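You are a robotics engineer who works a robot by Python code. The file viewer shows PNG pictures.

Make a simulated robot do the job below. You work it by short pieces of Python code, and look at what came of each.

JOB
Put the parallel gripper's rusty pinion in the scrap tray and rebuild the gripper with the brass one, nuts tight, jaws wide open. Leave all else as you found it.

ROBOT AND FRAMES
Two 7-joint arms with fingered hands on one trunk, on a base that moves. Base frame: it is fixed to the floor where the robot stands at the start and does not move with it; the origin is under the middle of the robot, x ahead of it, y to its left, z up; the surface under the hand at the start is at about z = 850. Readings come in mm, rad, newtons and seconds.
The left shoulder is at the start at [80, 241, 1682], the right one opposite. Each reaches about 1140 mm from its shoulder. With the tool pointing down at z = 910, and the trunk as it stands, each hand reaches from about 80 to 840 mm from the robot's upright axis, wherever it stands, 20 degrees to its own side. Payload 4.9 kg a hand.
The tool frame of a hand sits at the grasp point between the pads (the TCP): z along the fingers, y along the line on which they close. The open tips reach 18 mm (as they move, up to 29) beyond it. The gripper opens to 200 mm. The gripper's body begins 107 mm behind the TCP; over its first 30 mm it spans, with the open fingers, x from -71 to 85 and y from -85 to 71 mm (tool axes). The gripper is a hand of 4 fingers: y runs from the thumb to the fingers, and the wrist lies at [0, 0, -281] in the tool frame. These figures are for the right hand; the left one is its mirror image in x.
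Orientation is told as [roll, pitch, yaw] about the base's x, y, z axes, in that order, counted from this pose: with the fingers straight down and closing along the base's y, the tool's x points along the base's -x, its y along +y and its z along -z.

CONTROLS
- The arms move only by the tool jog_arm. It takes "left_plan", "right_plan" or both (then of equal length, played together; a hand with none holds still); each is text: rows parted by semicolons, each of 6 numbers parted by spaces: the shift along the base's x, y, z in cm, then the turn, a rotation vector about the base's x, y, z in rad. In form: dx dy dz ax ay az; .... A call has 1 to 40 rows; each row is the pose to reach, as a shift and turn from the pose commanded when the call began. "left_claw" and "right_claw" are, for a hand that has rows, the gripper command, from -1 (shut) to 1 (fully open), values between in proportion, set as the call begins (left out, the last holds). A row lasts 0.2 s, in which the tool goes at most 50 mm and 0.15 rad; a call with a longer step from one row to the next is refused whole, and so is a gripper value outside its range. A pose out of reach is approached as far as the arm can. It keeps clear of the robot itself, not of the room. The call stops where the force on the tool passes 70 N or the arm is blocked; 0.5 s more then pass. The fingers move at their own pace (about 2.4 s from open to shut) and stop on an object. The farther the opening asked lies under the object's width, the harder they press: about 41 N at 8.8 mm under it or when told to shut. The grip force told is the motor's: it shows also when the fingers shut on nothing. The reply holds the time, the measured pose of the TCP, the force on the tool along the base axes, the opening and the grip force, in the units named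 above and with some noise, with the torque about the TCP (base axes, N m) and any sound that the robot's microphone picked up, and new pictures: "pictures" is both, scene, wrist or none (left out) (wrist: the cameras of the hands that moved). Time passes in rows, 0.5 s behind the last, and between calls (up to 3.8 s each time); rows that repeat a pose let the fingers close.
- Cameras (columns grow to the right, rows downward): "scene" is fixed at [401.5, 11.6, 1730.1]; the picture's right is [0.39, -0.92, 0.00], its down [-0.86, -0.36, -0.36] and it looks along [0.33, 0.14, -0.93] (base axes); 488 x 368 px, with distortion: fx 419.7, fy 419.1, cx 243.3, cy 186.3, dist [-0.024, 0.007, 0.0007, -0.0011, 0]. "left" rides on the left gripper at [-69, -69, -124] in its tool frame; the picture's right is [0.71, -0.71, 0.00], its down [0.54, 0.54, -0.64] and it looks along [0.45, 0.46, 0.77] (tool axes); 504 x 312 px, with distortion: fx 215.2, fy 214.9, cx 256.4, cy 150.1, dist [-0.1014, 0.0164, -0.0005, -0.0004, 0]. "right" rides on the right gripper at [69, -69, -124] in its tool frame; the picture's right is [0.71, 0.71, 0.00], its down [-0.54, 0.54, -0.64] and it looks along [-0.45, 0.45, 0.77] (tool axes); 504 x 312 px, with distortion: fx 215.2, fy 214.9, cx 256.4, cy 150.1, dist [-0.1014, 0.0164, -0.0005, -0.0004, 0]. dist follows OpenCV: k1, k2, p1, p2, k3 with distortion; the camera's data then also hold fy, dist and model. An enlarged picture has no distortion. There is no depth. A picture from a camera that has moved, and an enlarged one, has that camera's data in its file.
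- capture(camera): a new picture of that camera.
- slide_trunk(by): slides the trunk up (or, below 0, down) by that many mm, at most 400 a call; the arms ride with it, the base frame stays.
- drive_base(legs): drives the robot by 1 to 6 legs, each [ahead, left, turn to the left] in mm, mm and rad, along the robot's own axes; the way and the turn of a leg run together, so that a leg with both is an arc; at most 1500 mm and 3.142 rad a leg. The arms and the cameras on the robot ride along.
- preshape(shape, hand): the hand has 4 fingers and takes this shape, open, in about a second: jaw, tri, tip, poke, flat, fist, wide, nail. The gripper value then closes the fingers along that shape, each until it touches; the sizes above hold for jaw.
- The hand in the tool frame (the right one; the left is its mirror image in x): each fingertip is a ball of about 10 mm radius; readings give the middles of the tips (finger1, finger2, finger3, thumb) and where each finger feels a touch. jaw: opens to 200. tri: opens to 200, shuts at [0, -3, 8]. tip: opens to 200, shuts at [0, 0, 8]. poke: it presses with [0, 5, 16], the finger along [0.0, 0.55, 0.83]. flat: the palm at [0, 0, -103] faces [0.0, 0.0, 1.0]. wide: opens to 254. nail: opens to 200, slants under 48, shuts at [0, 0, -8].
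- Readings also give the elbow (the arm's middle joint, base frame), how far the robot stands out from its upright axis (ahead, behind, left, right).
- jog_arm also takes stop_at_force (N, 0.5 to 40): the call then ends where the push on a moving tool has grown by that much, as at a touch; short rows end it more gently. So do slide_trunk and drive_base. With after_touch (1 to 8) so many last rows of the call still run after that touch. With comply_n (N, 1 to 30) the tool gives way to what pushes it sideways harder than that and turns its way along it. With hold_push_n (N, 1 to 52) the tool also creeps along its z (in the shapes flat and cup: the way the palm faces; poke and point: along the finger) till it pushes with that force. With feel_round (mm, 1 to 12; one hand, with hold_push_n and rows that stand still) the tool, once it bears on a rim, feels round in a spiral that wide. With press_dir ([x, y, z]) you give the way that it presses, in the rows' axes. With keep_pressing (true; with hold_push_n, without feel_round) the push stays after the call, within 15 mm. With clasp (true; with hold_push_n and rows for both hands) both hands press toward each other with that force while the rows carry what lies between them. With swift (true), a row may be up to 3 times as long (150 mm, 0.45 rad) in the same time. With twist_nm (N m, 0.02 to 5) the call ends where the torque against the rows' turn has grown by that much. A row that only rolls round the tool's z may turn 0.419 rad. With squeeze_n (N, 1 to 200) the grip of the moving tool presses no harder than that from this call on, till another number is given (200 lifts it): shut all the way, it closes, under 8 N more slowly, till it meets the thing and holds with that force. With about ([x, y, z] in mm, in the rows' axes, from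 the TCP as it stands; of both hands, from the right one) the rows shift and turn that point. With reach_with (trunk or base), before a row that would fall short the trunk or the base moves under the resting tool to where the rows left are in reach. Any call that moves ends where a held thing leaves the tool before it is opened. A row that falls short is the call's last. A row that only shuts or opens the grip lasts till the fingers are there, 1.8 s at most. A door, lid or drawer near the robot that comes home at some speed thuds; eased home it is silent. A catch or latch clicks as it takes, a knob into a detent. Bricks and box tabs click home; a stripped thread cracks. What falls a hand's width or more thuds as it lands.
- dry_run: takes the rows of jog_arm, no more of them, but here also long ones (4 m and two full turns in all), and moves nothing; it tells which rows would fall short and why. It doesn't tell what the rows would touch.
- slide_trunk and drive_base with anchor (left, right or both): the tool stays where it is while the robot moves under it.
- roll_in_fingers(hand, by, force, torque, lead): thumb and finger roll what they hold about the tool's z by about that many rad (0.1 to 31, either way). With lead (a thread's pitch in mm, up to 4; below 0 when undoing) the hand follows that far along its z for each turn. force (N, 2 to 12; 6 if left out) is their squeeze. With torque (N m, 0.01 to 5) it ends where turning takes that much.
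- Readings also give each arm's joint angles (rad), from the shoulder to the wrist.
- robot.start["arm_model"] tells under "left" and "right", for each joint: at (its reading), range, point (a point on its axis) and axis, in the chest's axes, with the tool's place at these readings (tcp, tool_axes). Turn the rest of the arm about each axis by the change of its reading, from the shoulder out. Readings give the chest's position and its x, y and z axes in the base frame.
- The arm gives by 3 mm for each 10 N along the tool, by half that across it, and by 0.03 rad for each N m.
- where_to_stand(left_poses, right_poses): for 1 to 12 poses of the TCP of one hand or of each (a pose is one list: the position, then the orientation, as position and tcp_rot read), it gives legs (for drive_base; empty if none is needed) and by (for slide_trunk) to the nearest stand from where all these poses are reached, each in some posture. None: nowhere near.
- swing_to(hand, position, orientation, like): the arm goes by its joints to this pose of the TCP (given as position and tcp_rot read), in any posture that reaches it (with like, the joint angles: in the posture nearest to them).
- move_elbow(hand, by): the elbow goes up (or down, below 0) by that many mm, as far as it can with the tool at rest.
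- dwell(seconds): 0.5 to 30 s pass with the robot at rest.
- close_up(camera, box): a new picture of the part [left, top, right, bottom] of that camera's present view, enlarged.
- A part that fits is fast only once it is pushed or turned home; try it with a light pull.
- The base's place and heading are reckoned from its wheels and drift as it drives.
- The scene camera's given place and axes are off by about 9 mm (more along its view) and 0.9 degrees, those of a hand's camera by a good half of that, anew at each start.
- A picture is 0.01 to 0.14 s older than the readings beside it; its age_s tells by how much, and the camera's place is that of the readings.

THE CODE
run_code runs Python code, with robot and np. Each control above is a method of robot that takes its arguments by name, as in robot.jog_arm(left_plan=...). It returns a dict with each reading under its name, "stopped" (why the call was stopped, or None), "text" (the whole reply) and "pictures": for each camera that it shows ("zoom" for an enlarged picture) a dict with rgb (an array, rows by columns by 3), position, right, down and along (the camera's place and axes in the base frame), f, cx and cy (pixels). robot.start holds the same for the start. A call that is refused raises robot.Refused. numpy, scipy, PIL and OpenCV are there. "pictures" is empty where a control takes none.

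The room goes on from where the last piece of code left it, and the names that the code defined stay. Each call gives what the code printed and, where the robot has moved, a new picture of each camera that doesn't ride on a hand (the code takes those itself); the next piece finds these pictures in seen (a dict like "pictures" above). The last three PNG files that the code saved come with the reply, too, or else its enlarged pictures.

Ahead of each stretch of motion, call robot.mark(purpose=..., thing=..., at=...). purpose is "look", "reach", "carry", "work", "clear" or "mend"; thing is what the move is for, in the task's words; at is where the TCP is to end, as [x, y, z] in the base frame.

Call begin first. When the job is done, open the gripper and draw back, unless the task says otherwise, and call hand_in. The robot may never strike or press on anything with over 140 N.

Request:
begin()

```text
The code runs in /workdir/runs/start0.
t: 0.0
left_position: [539.2, 333.2, 1095.2]
left_tcp_rot: [-0.001, 0.002, -0.001]
left_wrist_force: [0.0, 0.2, -0.3]
left_torque: [-0.01, 0.0, -0.03]
left_width: 200.0
left_gripper_force: 0.1
left_shape: jaw
left_fingertips: [[-110.2, -0.6, 8.0], [-0.2, 110.3, 7.9], [109.4, 0.0, 7.3], [-0.1, -109.9, 8.6]]
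left_joint angles: [0.175, 0.072, 0.028, 1.943, -0.002, -2.011, 1.368]
left_elbow: [150.0, 256.0, 1240.7]
right_position: [632.5, -242.4, 1033.6]
right_tcp_rot: [0.0, -0.001, -0.001]
right_wrist_force: [-0.2, -0.7, -0.1]
right_torque: [-0.02, 0.0, 0.01]
right_width: 200.0
right_gripper_force: 0.0
right_shape: jaw
right_fingertips: [[108.8, 0.1, 8.9], [0.1, 109.4, 8.3], [-108.8, 0.0, 7.9], [-0.1, -109.8, 8.8]]
right_joint angles: [0.744, 1.346, -2.192, 1.602, 1.271, -0.976, -0.545]
right_elbow: [418.4, -507.1, 1559.7]
trunk travel left (down, up): [-700.0, 140.0]
robot x, y, heading: [1.5, 0.5, 0.001]
stands out: [753.0, 300.0, 454.0, 598.0]
chest position: [7.7, -0.9, 1680.8]
chest axes: [[1.0, 0.0, -0.004], [0.0, 1.0, 0.0006], [0.004, -0.0006, 1.0]]
at 0 s; pictures: scene
```

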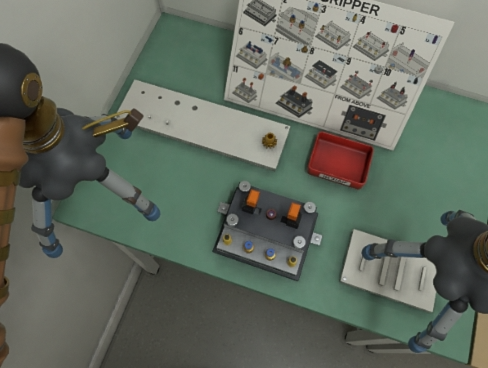

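```python
from PIL import Image
import json
print(robot.start.keys())
print(robot.start['arm_model'])
r=robot.close_up(camera='scene', box=[220,0,460,160])
print(r.keys()); print(r['text'])
z=r['pictures']['zoom']; print({k:(v if k!='rgb' else v.shape) for k,v in z.items()})
Image.fromarray(z['rgb']).save('a.png')
r=robot.close_up(camera='scene', box=[205,170,335,290])
Image.fromarray(r['pictures']['zoom']['rgb']).save('b.png')
r=robot.close_up(camera='scene', box=[110,70,310,180])
Image.fromarray(r['pictures']['zoom']['rgb']).save('c.png')
```

```text
dict_keys(['stopped', 'text', 't', 'left_position', 'left_tcp_rot', 'left_wrist_force', 'left_torque', 'left_width', 'left_gripper_force', 'left_shape', 'left_fingertips', 'left_joint angles', 'left_elbow', 'right_position', 'right_tcp_rot', 'right_wrist_force', 'right_torque', 'right_width', 'right_gripper_force', 'right_shape', 'right_fingertips', 'right_joint angles', 'right_elbow', 'trunk travel left (down, up)', 'robot x, y, heading', 'stands out', 'chest position', 'chest axes', 'pictures', 'arm_model'])
{'left': {'at': [0.17488, 0.07103, 0.02758, 1.94308, -0.00157, -2.01114, 1.36781], 'range': [[-1.8675, 1.8675], [-1.15192, 2.16421], [-2.56563, 2.56563], [0.03491, 2.56563], [-2.86234, 2.86234], [-2.00713, 2.00713], [-3.00197, 3.00197]], 'point': [[72.8, 242.0, 110.6], [73.3, 241.9, 0.3], [83.2, 243.5, -133.5], [146.8, 255.5, -442.5], [281.0, 283.1, -422.8], [528.8, 334.4, -301.4], [529.3, 334.3, -371.4]], 'axis': [[-0.004, 0.0006, 1.0], [0.1741, -0.9847, 0.0013], [-0.0739, -0.0118, 0.9972], [0.201, -0.9796, 0.0033], [-0.883, -0.1827, -0.4324], [0.2017, -0.9794, 0.0019], [-0.0069, 0.0005, 1.0]], 'slides': [False, False, False, False, False, False, False], 'tcp': [530.8, 334.2, -582.1], 'tool_axes': [[-1.0, -0.0001,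 -0.0069], [-0.0001, 1.0, -0.0005], [0.0069, -0.0005, -1.0]]}, 'right': {'at': [0.74299, 1.34513, -2.19231, 1.60256, 1.2706, -0.97477, -0.54419], 'range': [[-1.8675, 1.8675], [-1.15192, 2.16421], [-2.56563, 2.56563], [0.03491, 2.56563], [-2.86234, 2.86234], [-2.00713, 2.00713], [-3.00197, 3.00197]], 'point': [[72.8, -239.9, 110.9], [73.3, -240.0, 0.6], [169.7, -328.4, -29.0], [413.6, -506.4, -121.4], [501.2, -439.4, -205.1], [622.8, -240.9, -362.0], [623.3, -241.0, -432.0]], 'axis': [[0.004, -0.0006, -1.0], [-0.6764, -0.7365, -0.0023], [0.7187, -0.6594, -0.2205], [0.5247, 0.3063, 0.7943], [0.4332, 0.7071, -0.5588], [0.8552, -0.5182, 0.0072], [0.0077, -0.0012, -1.0]], 'slides': [False, False, False, False, False, False, False], 'tcp': [624.9, -241.2, -642.7], 'tool_axes': [[-1.0, 0.0005, -0.0077], [0.0005, 1.0, -0.0012], [0.0077, -0.0012, -1.0]]}}
dict_keys(['stopped', 'text', '2.01 times; it has an f, cx and cy of its own', 'pictures'])
2.01 times; it has an f, cx and cy of its own
{'position': array([ 401.5,   11.6, 1730.1]), 'right': array([ 0.3884, -0.9215,  0.    ]), 'down': array([-0.859, -0.362, -0.362]), 'along': array([ 0.3336,  0.1406, -0.9322]), 'f': 843.8, 'cx': 46.7, 'cy': 382.4, 'age_s': 0.034, 'rgb': (372, 488, 3)}
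at 0 s; pictures: a.png, b.png, c.png
```

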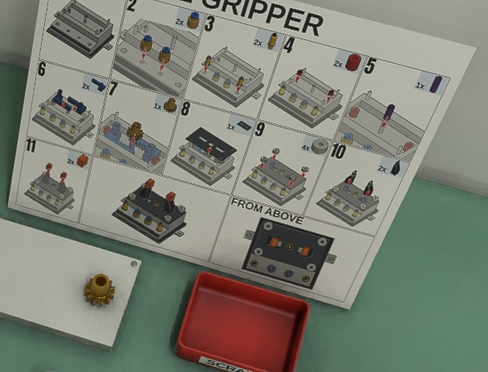

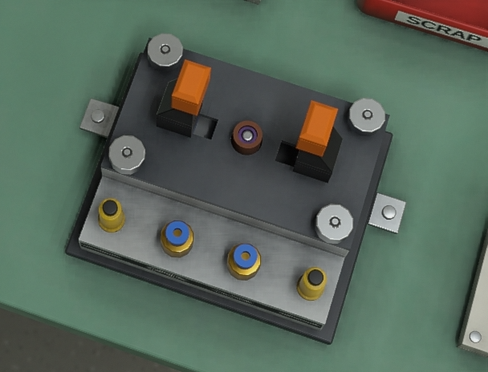

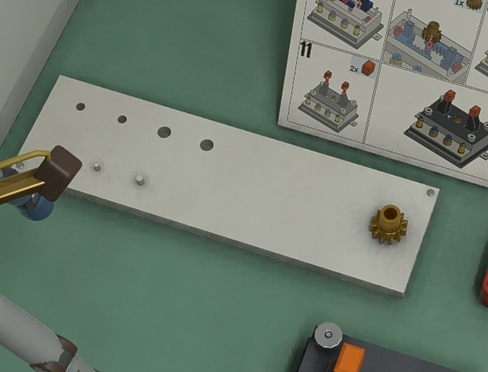

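```python
def zoom(cam, box, name=None, up=2):
    r=robot.close_up(camera=cam, box=box)
    z=r['pictures']['zoom']
    im=Image.fromarray(z['rgb'])
    if name: im.resize((im.width*up, im.height*up), Image.BICUBIC).save(name)
    return z
zoom('scene',[228,0,320,66],'a.png')
zoom('scene',[300,10,380,72],'b.png')
zoom('scene',[355,20,440,85],'c.png')
```

```text
at 0 s; pictures: a.png, b.png, c.png
```

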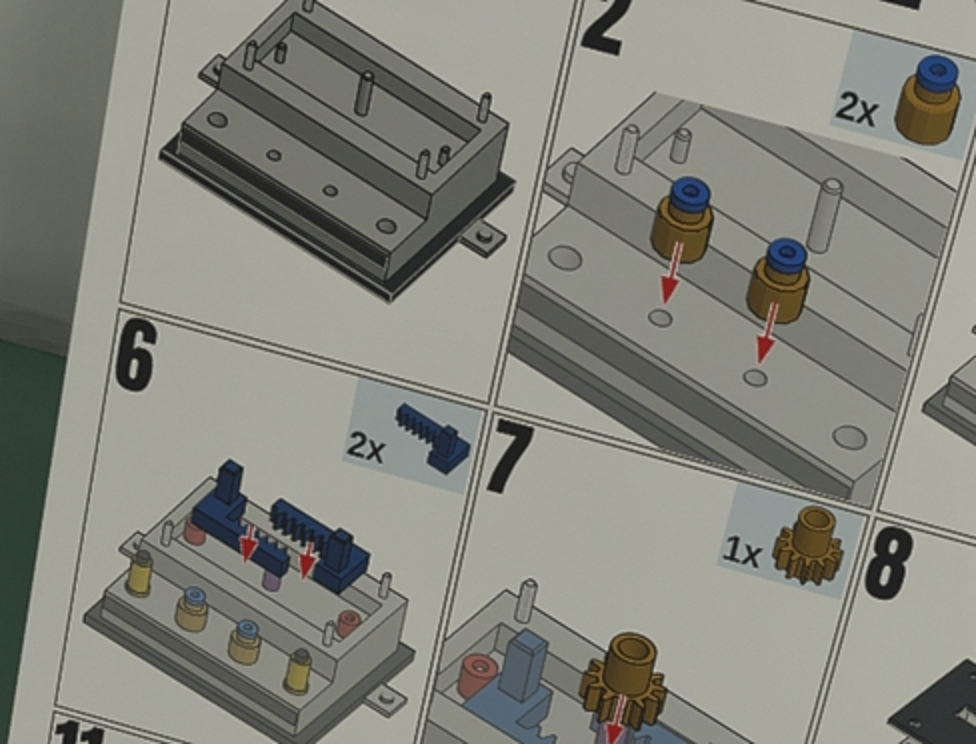

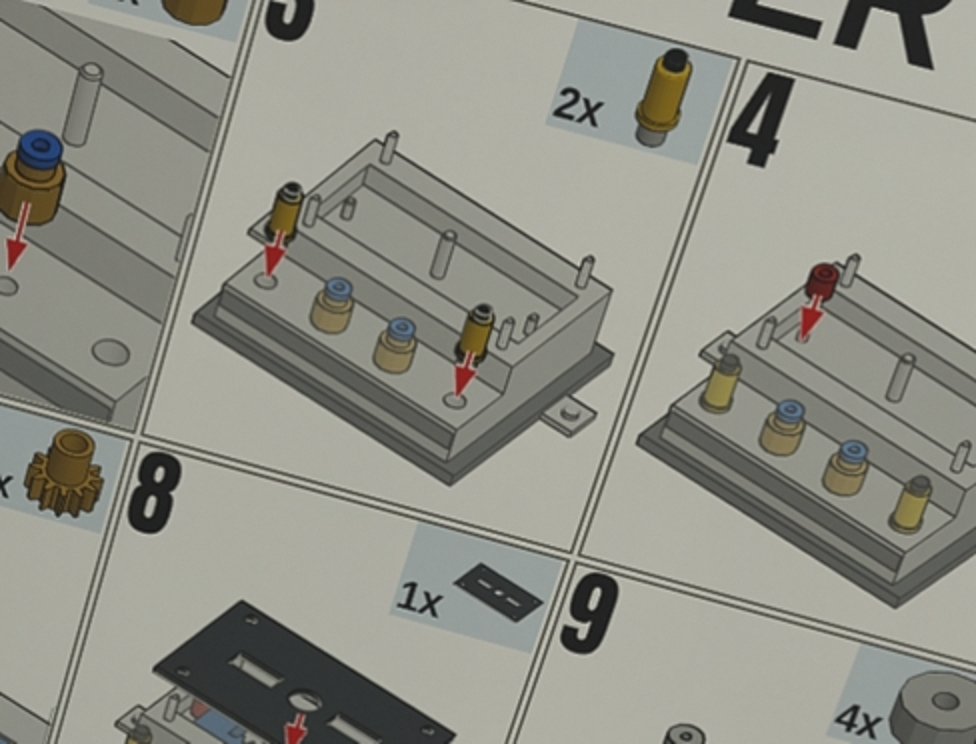

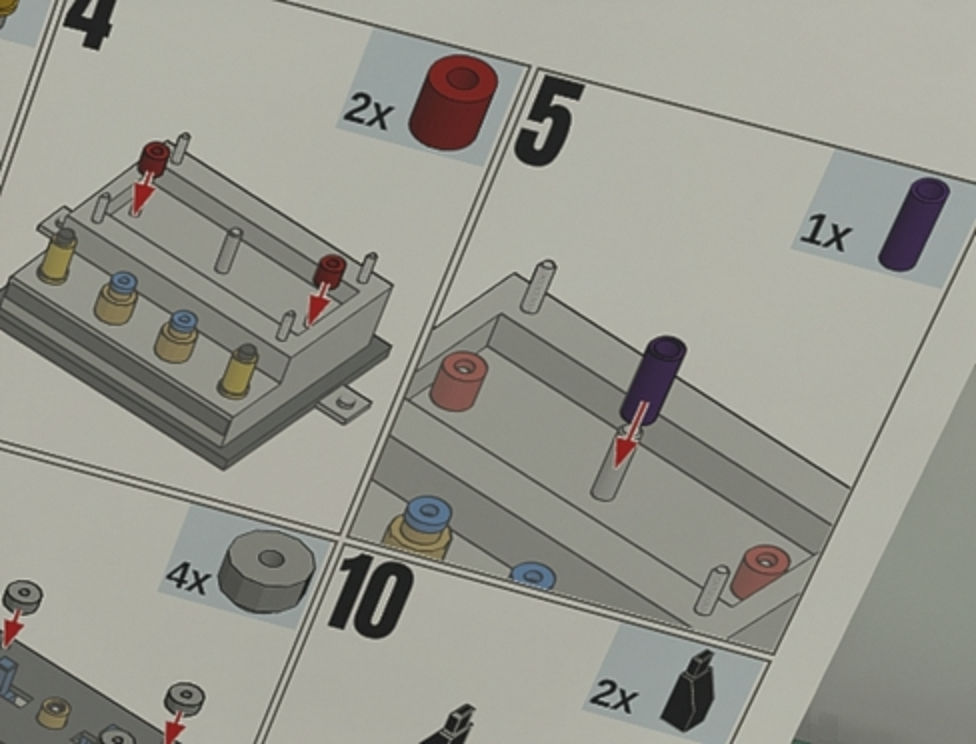

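```python
zoom('scene',[228,30,312,92],'a.png')
zoom('scene',[300,50,380,110],'b.png')
zoom('scene',[340,65,425,140],'c.png')
```

```text
at 0 s; pictures: a.png, b.png, c.png
```

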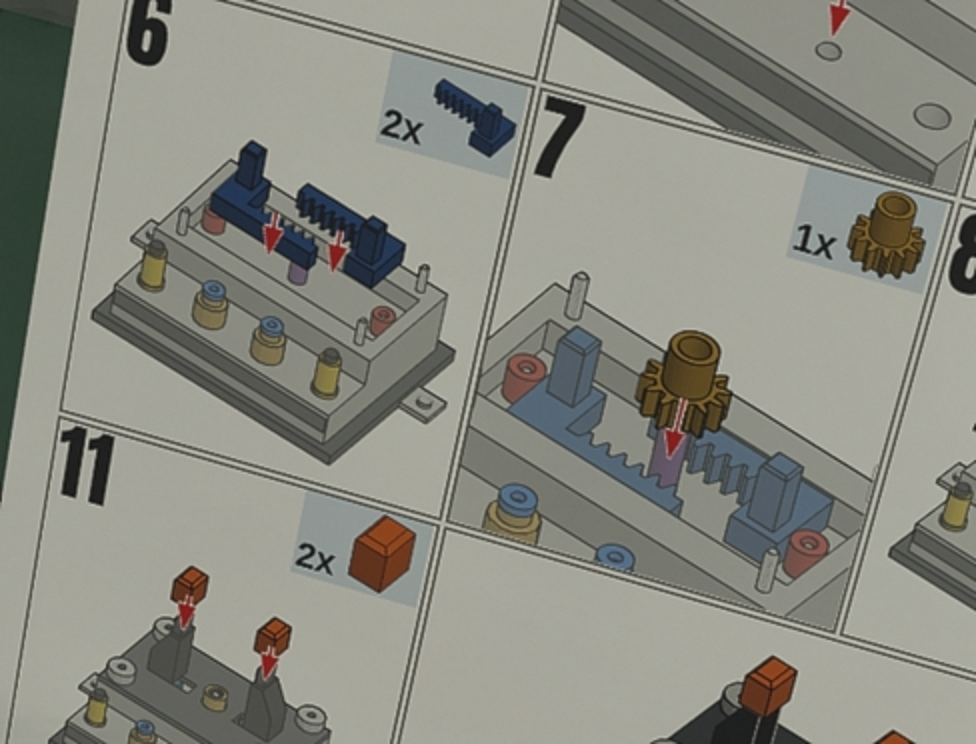

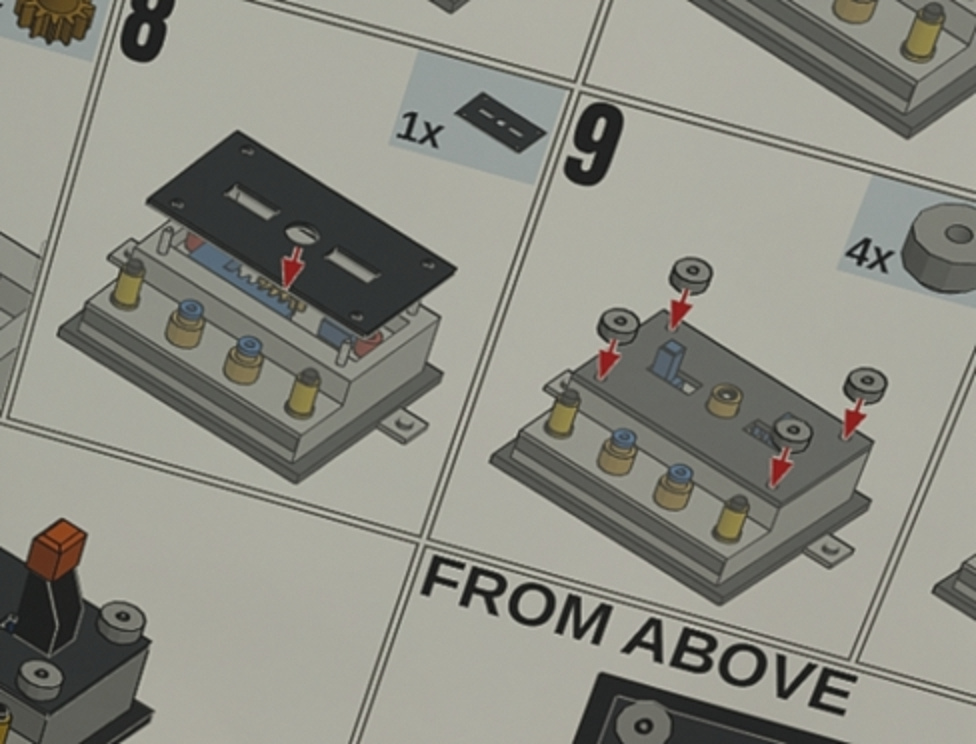

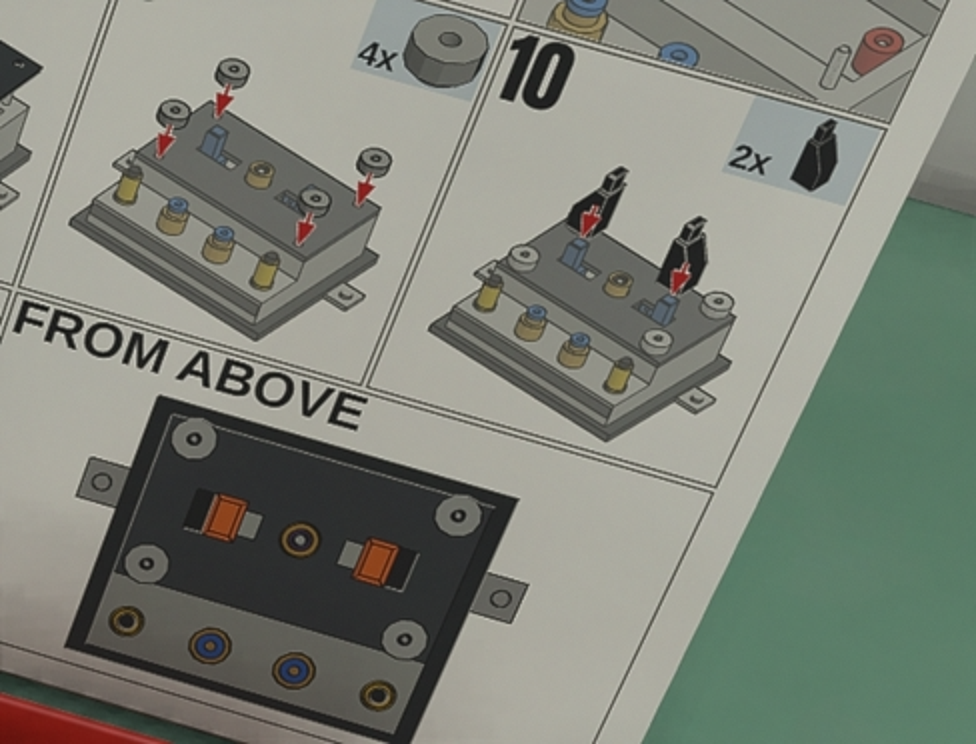

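```python
zoom('scene',[224,66,324,126],'a.png')
zoom('scene',[335,220,455,320],'b.png')
zoom('scene',[228,176,318,244],'c.png')
```

```text
at 0 s; pictures: a.png, b.png, c.png
```

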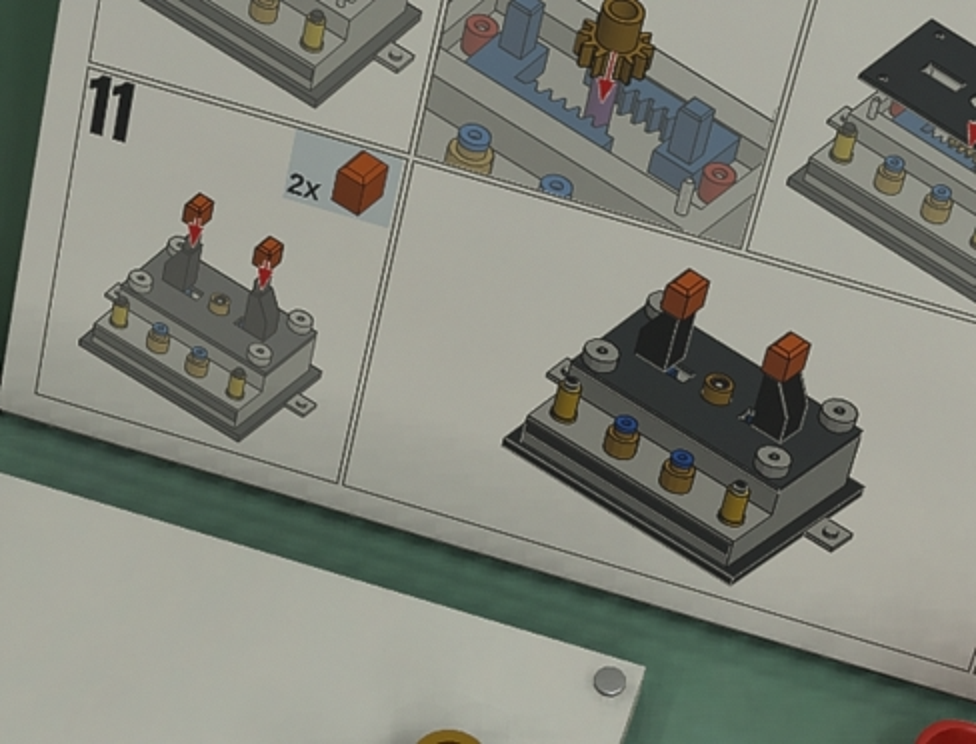

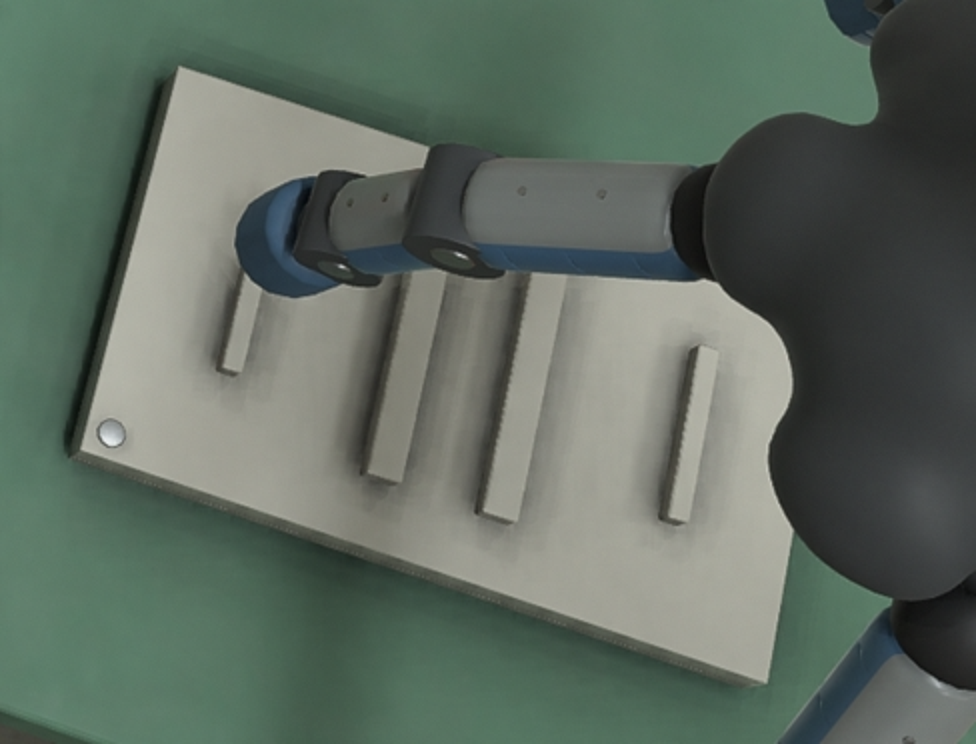

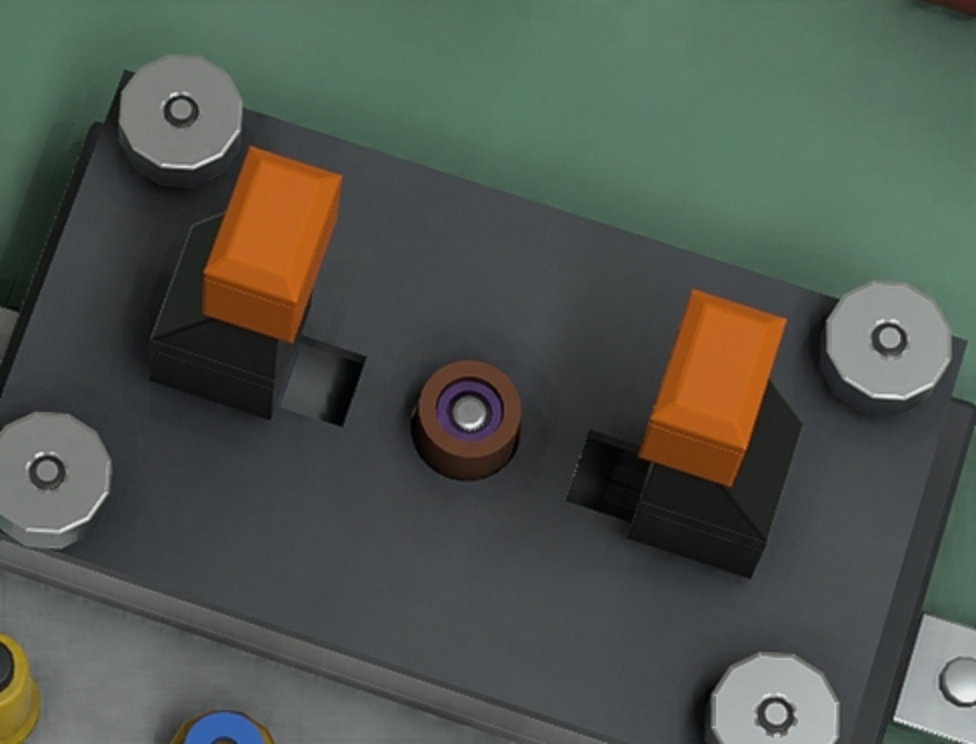

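```python
L0=robot.capture(camera='left')['pictures']['left']
R0=robot.capture(camera='right')['pictures']['right']
S0=robot.capture(camera='scene')['pictures']['scene']
def save(p,name,up=2):
    im=Image.fromarray(p['rgb']); im.resize((im.width*up, im.height*up), Image.BICUBIC).save(name)
save(L0,'a.png');save(R0,'b.png');save(S0,'c.png')
for p in (L0,R0,S0): print({k:(v if k!='rgb' else v.shape) for k,v in p.items()})
```

```text
{'position': array([ 608.4,  264.7, 1220.7]), 'right': array([-7.083e-01, -7.059e-01,  5.000e-04]), 'down': array([-0.5393,  0.5416,  0.6449]), 'along': array([-0.4555,  0.4565, -0.7643]), 'f': 215.2, 'cx': 256.4, 'cy': 150.1, 'fy': 214.9, 'dist': array([-0.1014,  0.0164, -0.0005, -0.0004,  0.    ]), 'model': 'radial', 'age_s': 0.023, 'rgb': (312, 504, 3)}
{'position': array([ 563.7, -310.5, 1157. ]), 'right': array([-0.706 ,  0.7082,  0.0019]), 'down': array([0.5431, 0.5399, 0.6431]), 'along': array([ 0.4544,  0.4551, -0.7657]), 'f': 215.2, 'cx': 256.4, 'cy': 150.1, 'fy': 214.9, 'dist': array([-0.1014,  0.0164, -0.0005, -0.0004,  0.    ]), 'model': 'radial', 'age_s': 0.046, 'rgb': (312, 504, 3)}
{'position': array([ 401.5,   11.6, 1730.1]), 'right': array([ 0.3884, -0.9215,  0.    ]), 'down': array([-0.859, -0.362, -0.362]), 'along': array([ 0.3336,  0.1406, -0.9322]), 'f': 419.7, 'cx': 243.3, 'cy': 186.3, 'fy': 419.1, 'dist': array([-0.024 ,  0.007 ,  0.0007, -0.0011,  0.    ]), 'model': 'radial', 'age_s': 0.034, 'rgb': (368, 488, 3)}
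at 0 s; pictures: a.png, b.png, c.png
```

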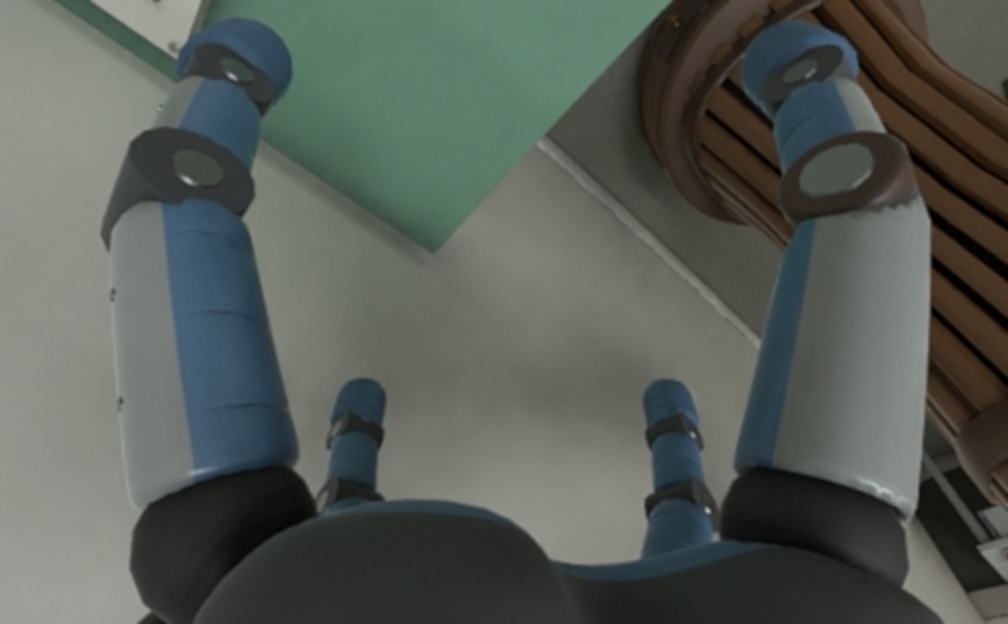

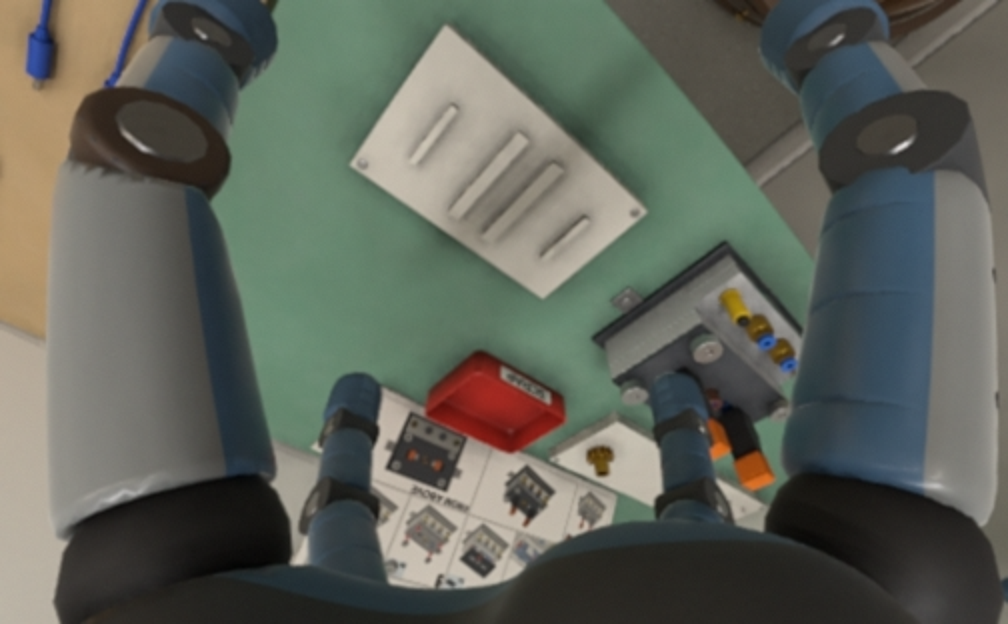

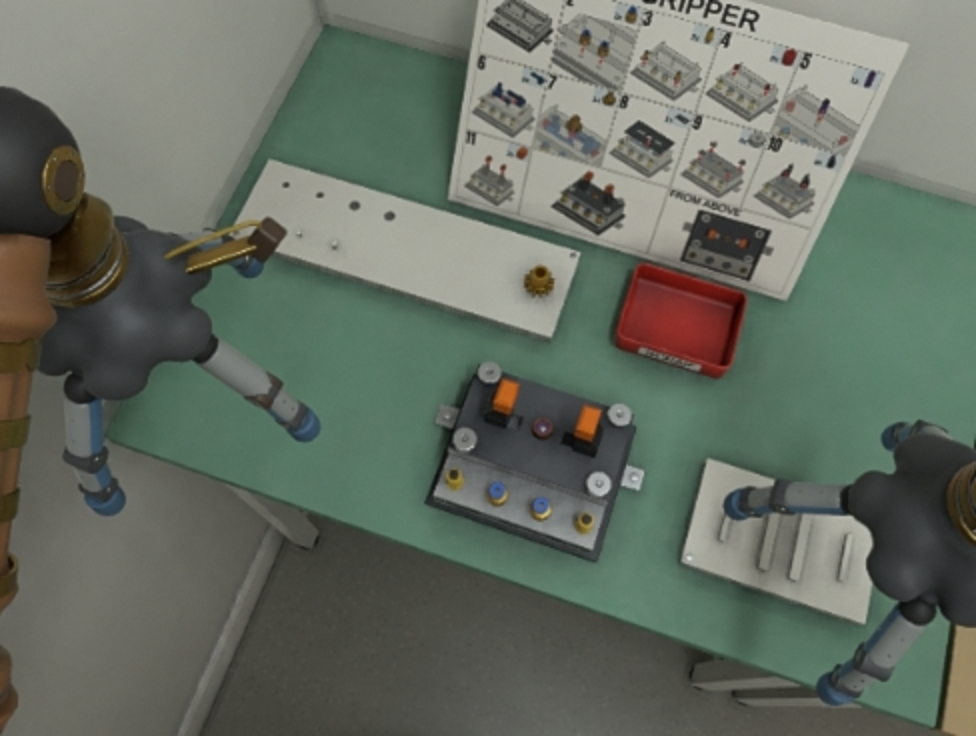

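```python
ZR1=zoom('right',[285,110,425,250],'a.png')
ZR2=zoom('right',[165,5,335,155],'b.png')
ZR3=zoom('right',[205,165,345,265],'c.png')
for p in (ZR1,ZR2,ZR3): print({k:(v if k!='rgb' else v.shape) for k,v in p.items()})
```

```text
{'position': array([ 563.7, -310.5, 1157. ]), 'right': array([-0.706 ,  0.7082,  0.0019]), 'down': array([0.5431, 0.5399, 0.6431]), 'along': array([ 0.4544,  0.4551, -0.7657]), 'f': 441.2, 'cx': 33.3, 'cy': 87.9, 'age_s': 0.046, 'rgb': (313, 504, 3)}
{'position': array([ 563.7, -310.5, 1157. ]), 'right': array([-0.706 ,  0.7082,  0.0019]), 'down': array([0.5431, 0.5399, 0.6431]), 'along': array([ 0.4544,  0.4551, -0.7657]), 'f': 419.9, 'cx': 265.5, 'cy': 302.7, 'age_s': 0.046, 'rgb': (313, 504, 3)}
{'position': array([ 563.7, -310.5, 1157. ]), 'right': array([-0.706 ,  0.7082,  0.0019]), 'down': array([0.5431, 0.5399, 0.6431]), 'along': array([ 0.4544,  0.4551, -0.7657]), 'f': 635.0, 'cx': 193.0, 'cy': -44.3, 'age_s': 0.046, 'rgb': (313, 504, 3)}
at 0 s; pictures: a.png, b.png, c.png
```

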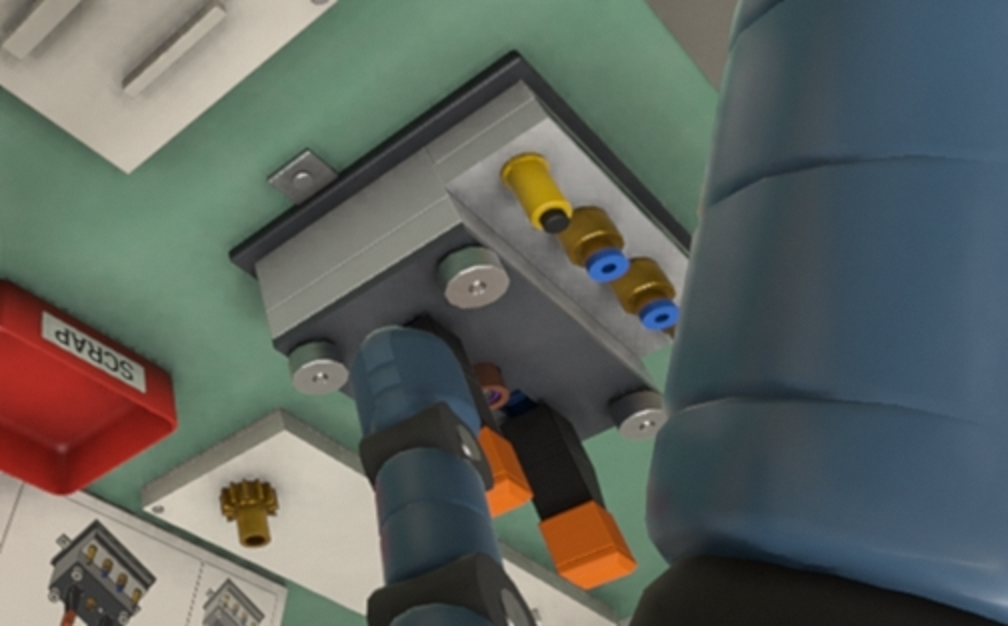

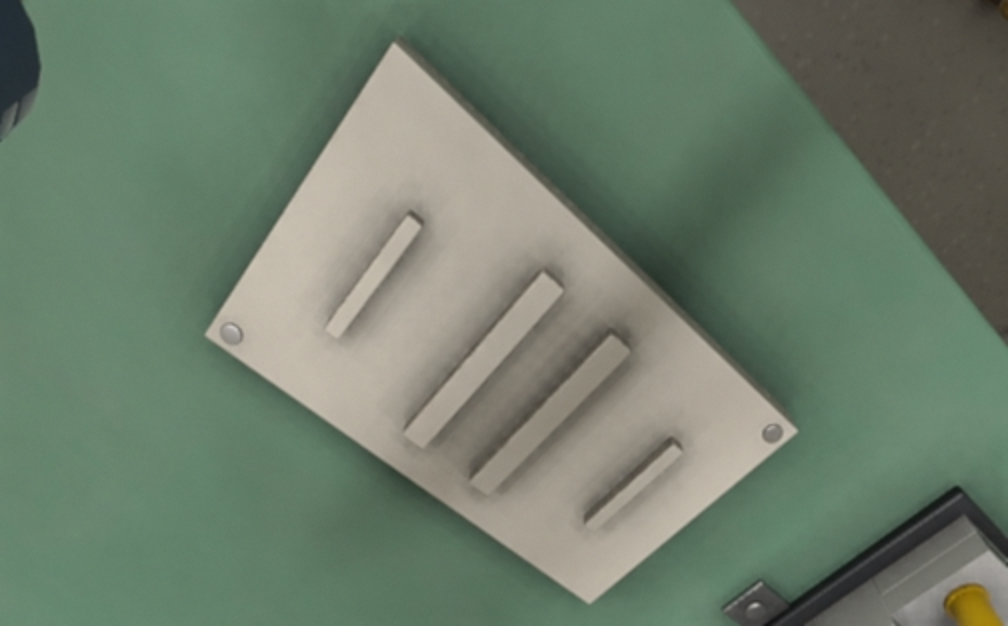

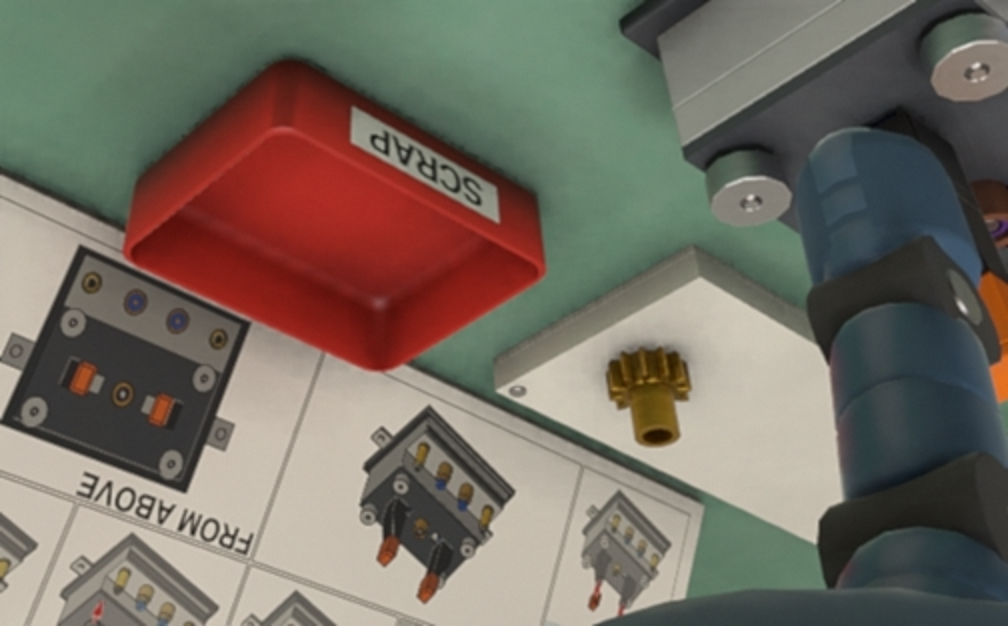

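```python
import cv2
from scipy.spatial.transform import Rotation as Rot
from scipy.optimize import least_squares
np.set_printoptions(precision=2, suppress=True, linewidth=150)
def ray(p,u,v,up=2):
    u=(u+0.5)/up-0.5; v=(v+0.5)/up-0.5
    if 'dist' in p:
        K=np.array([[p['f'],0,p['cx']],[0,p['fy'],p['cy']],[0,0,1]])
        x,y=cv2.undistortPointsIter(np.array([[[u,v]]],float),K,np.array(p['dist']),None,None,(3,100,1e-9))[0,0]
    else:
        x=(u-p['cx'])/p['f']; y=(v-p['cy'])/p['f']
    d=x*np.array(p['right'])+y*np.array(p['down'])+np.array(p['along'])
    return np.array(p['position'],float), d/np.linalg.norm(d)
def onz(p,u,v,z,up=2):
    o,d=ray(p,u,v,up); return o+d*(z-o[2])/d[2]
def tri(*rays):
    A=np.zeros((3,3));b=np.zeros(3)
    for o,d in rays:
        M=np.eye(3)-np.outer(d,d);A+=M;b+=M@o
    X=np.linalg.solve(A,b)
    return X,[round(float(np.linalg.norm(np.cross(X-o,d))),2) for o,d in rays]
def proj(p,X,up=2):
    X=np.array(X,float)-p['position']
    x=X@p['right']/(X@p['along']);y=X@p['down']/(X@p['along'])
    if 'dist' in p:
        k1,k2,p1,p2,k3=p['dist'];r2=x*x+y*y;s=1+k1*r2+k2*r2*r2
        x,y=x*s+2*p1*x*y+p2*(r2+2*x*x),y*s+p1*(r2+2*y*y)+2*p2*x*y
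        u=p['f']*x+p['cx'];v=p['fy']*y+p['cy']
    else: u=p['f']*x+p['cx'];v=p['f']*y+p['cy']
    return np.array([(u+0.5)*up-0.5,(v+0.5)*up-0.5])
ZS1=zoom('scene',[208,176,328,282],'a.png')
ZS2=zoom('scene',[235,115,385,195],'b.png')
ZS3=zoom('scene',[335,220,455,320],'c.png')
```

```text
at 0 s; pictures: a.png, b.png, c.png
```

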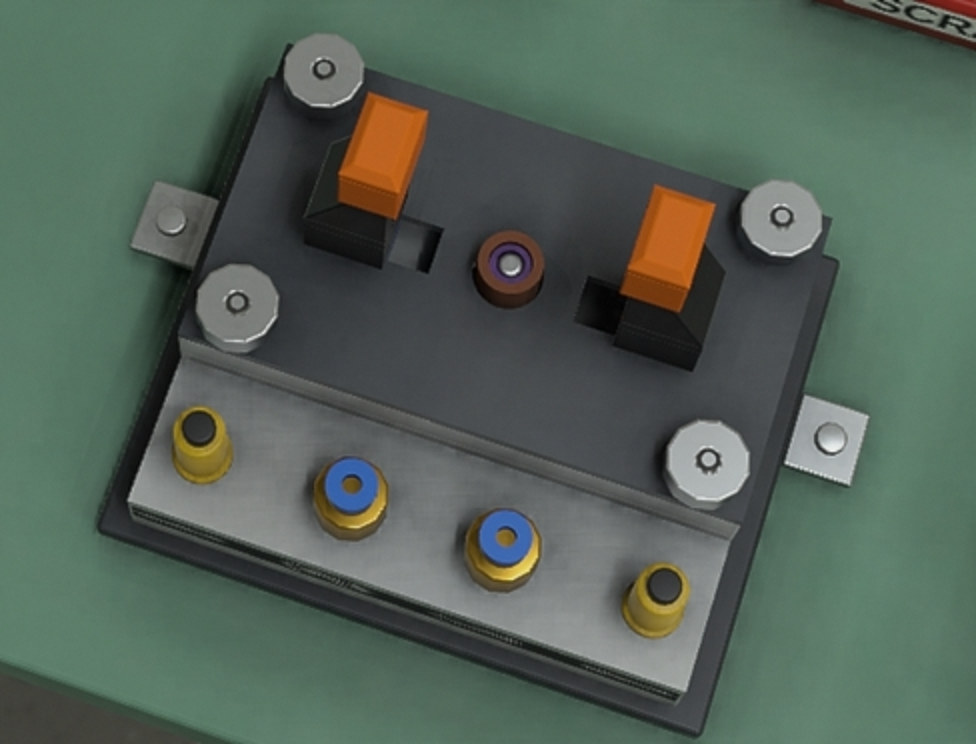

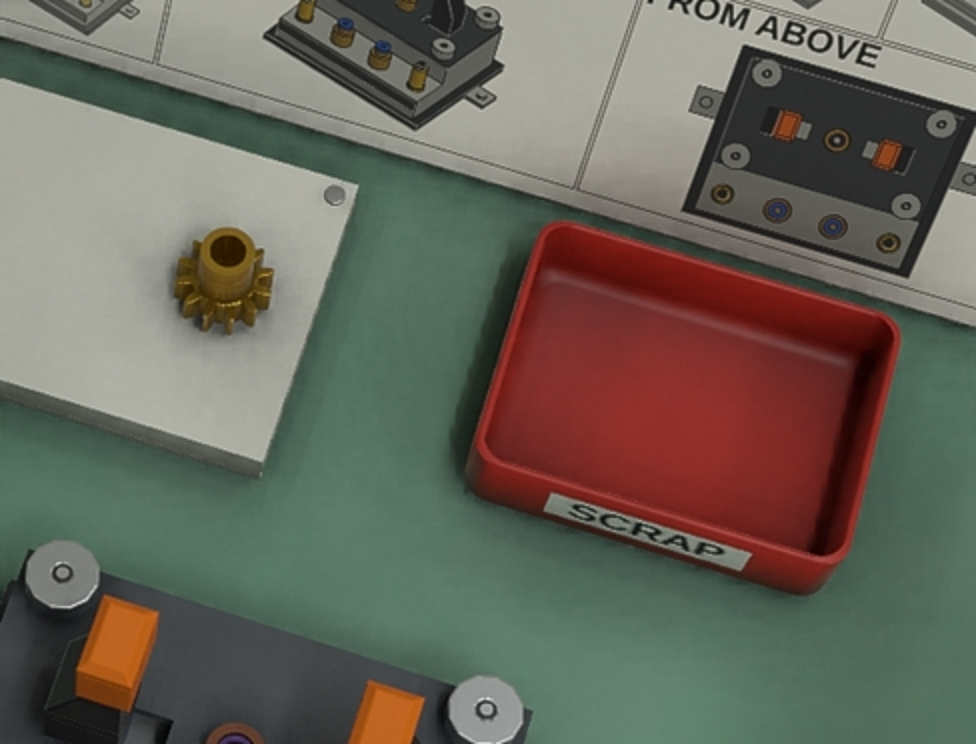

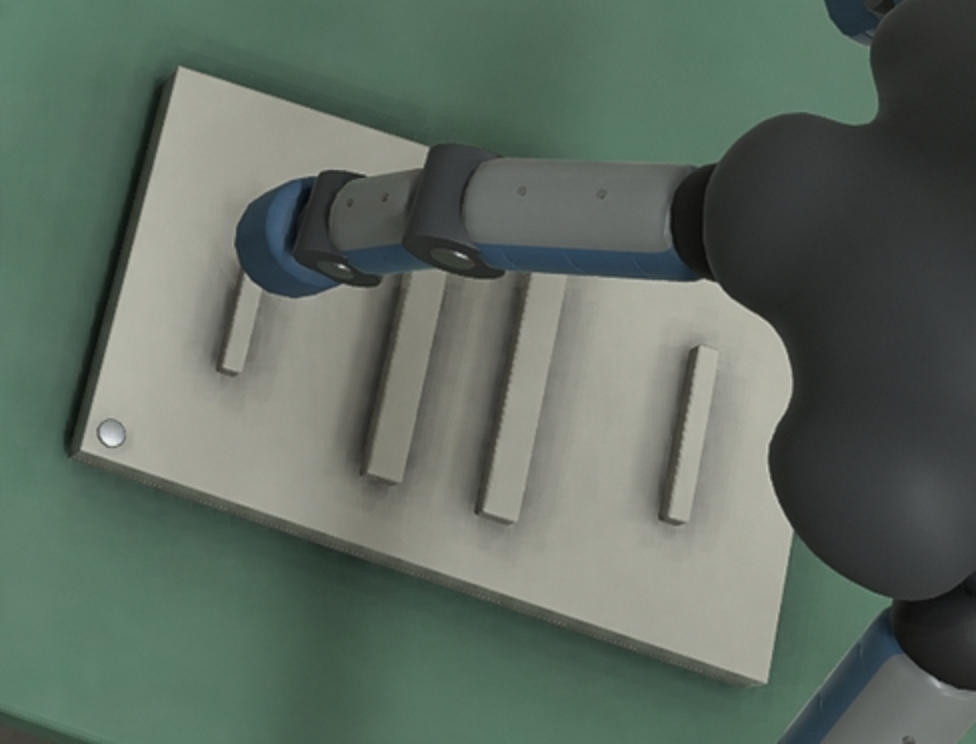

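```python
pairs={
'nutNR':((ZS1,708,459),(ZR1,477,287)),
'nutFR':((ZS1,782,216),(ZR1,320,376)),
'nutNL':((ZS1,237,302),(ZR1,646,424)),
'hub':((ZS1,511,264),(ZR1,492,395)),
'blueR':((ZS1,506,537),(ZR1,608,267)),
'blueL':((ZS1,352,484),(ZR1,660,317)),
'yelR':((ZS1,665,585),(ZR1,555,222)),
'tabR':((ZS1,830,437),(ZR1,303,181)),
'brass':((ZS2,228,250),(ZR3,657,435)),
'boardscrew':((ZS2,335,194),(ZR3,517,391)),
'boardcorner':((ZS2,262,461),(ZR3,697,276)),
'fixscrew':((ZS3,111,433),(ZR2,772,433)),
'fixcorner':((ZS3,179,67),(ZR2,590,603)),
'fixcorner2':((ZS3,768,683),(ZR2,396,42)),
'rib1':((ZS3,230,372),(ZR2,677,447)),
'rib2':((ZS3,385,479),(ZR2,621,343)),
'rib3':((ZS3,499,518),(ZR2,553,281)),
'rib4':((ZS3,676,520),(ZR2,414,219)),
'rib4f':((ZS3,706,348),(ZR2,333,335)),
'basecornerNR':((ZS1,700,733),(ZR1,513,58)),
'stepNR':((ZS1,683,692),(ZR1,547,116)),
'coverNR':((ZS1,739,524),(ZR1,463,223)),
}
for k,(a,b) in pairs.items():
    print(k,*tri(ray(*a),ray(*b)))
```

```text
nutNR [629.6  -13.53 917.96] [2.01, 2.01]
nutFR [706.39  -8.95 917.06] [2.22, 2.22]
nutNL [620.43 127.33 917.8 ] [2.07, 2.07]
hub [661.38  58.8  916.25] [1.27, 1.27]
blueR [589.87  31.35 903.73] [1.92, 1.92]
blueL [587.13  77.58 903.87] [2.06, 2.06]
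yelR [593.13 -14.92 909.33] [1.78, 1.78]
tabR [670.45 -48.01 847.59] [2.2, 2.2]
brass [840.73 129.09 890.8 ] [2.87, 2.87]
boardscrew [894.08 105.85 858.86] [3.18, 3.18]
boardcorner [785.59  92.41 857.48] [3.14, 3.14]
fixscrew [ 608.84 -128.18  857.04] [1.77, 1.77]
fixcorner [ 717.99 -114.69  857.68] [2.68, 2.68]
fixcorner2 [ 615.29 -316.27  848.16] [0.92, 0.92]
rib1 [ 637.29 -152.96  862.49] [2.47, 2.47]
rib2 [ 625.18 -200.82  862.88] [2.1, 2.1]
rib3 [ 627.82 -233.38  860.09] [2.05, 2.05]
rib4 [ 647.48 -280.1   855.7 ] [2.07, 2.07]
rib4f [ 696.44 -275.37  860.7 ] [2.84, 2.84]
basecornerNR [570.57 -41.64 847.27] [2.22, 2.22]
stepNR [573.69 -31.51 875.64] [1.64, 1.64]
coverNR [620.3  -28.74 899.51] [1.98, 1.98]
at 0 s; pictures: none, as the robot has not moved
```

```python
for i in range(4):
    r=robot.capture(camera='right'); p=r['pictures']['right']; print(p['position'],p['along']*100, p['age_s'])
print(r.keys(), r['text'])
for n,(u,v) in dict(sheetBL=(449,201),sheetBR=(787,299),tableNL=(107,438),tableFL=(326,27),tableNR=(938,727)).items():
    print(n,onz(S0,u,v,847))
for z in (1000,1050,1100,1150): print('sheetTR',z,onz(S0,907,43,z))
print('tray',[onz(ZS2,u,v,880) for u,v in ((553,220),(900,322),(845,562),(474,455))])
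print('pad',tri(ray(ZS1,370,93),ray(ZR1,583,587)),tri(ray(ZS1,340,172),ray(ZR1,636,565)),tri(ray(ZS1,398,190),ray(ZR1,612,548)),tri(ray(ZS1,428,110),ray(ZR1,557,570)),tri(ray(ZS1,397,218),ray(ZR1,590,502)))
print('jawbase',tri(ray(ZS1,383,266),ray(ZR1,544,403)))
for yaw in (0,1.57,-1.57):
    ps=[[630,-13,915,0,0,yaw],[706,-9,915,0,0,yaw],[620,127,915,0,0,yaw],[697,132,915,0,0,yaw],[841,129,885,0,0,yaw],[841,129,1000,0,0,yaw],[830,-20,900,0,0,yaw],[665,59,1030,0,0,yaw]]
    print(yaw,'R',robot.where_to_stand(right_poses=ps)['text'])
    print(yaw,'L',robot.where_to_stand(left_poses=ps)['text'])
```

```text
[ 563.7 -310.5 1157. ] [ 45.44  45.51 -76.57] 0.046
[ 563.7 -310.5 1157. ] [ 45.44  45.51 -76.57] 0.046
[ 563.7 -310.5 1157. ] [ 45.44  45.51 -76.57] 0.046
[ 563.7 -310.5 1157. ] [ 45.44  45.51 -76.57] 0.046
dict_keys(['stopped', 'text', 'taken', 'pictures']) taken
sheetBL [908.63 276.05 847.  ]
sheetBR [ 940.49 -143.38  847.  ]
tableNL [484.76 500.03 847.  ]
tableFL [1096.44  540.56  847.  ]
tableNR [ 546.52 -406.53  847.  ]
sheetTR 1000 [1209.6  -156.54 1000.  ]
sheetTR 1050 [1154.26 -145.02 1050.  ]
sheetTR 1100 [1098.92 -133.51 1100.  ]
sheetTR 1150 [1043.58 -121.99 1150.  ]
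tray [array([898.97,  29.86, 880.  ]), array([907.87, -94.56, 880.  ]), array([ 814.  , -103.08,  880.  ]), array([802.61,  25.05, 880.  ])]
pad (array([671.62, 108.02, 982.62]), [2.12, 2.12]) (array([648.02, 106.97, 981.6 ]), [2.36, 2.36]) (array([650.03,  90.82, 979.47]), [2.34, 2.34]) (array([674.19,  91.88, 979.92]), [2.16, 2.16]) (array([649.26,  90.09, 959.65]), [2.73, 2.73])
jawbase (array([649.58,  93.56, 908.43]), [2.06, 2.06])
0 R legs: [[225.0, 75.0, 0.0]]
by: -200.0
0 L legs: [[150.0, -75.0, 0.0]]
by: -200.0
1.57 R legs: [[225.0, 75.0, 0.0]]
by: -200.0
1.57 L legs: [[150.0, -75.0, 0.0]]
by: -200.0
-1.57 R legs: [[225.0, 75.0, 0.0]]
by: -200.0
-1.57 L legs: [[150.0, -75.0, 0.0]]
by: -200.0
at 0 s; pictures: scene
```

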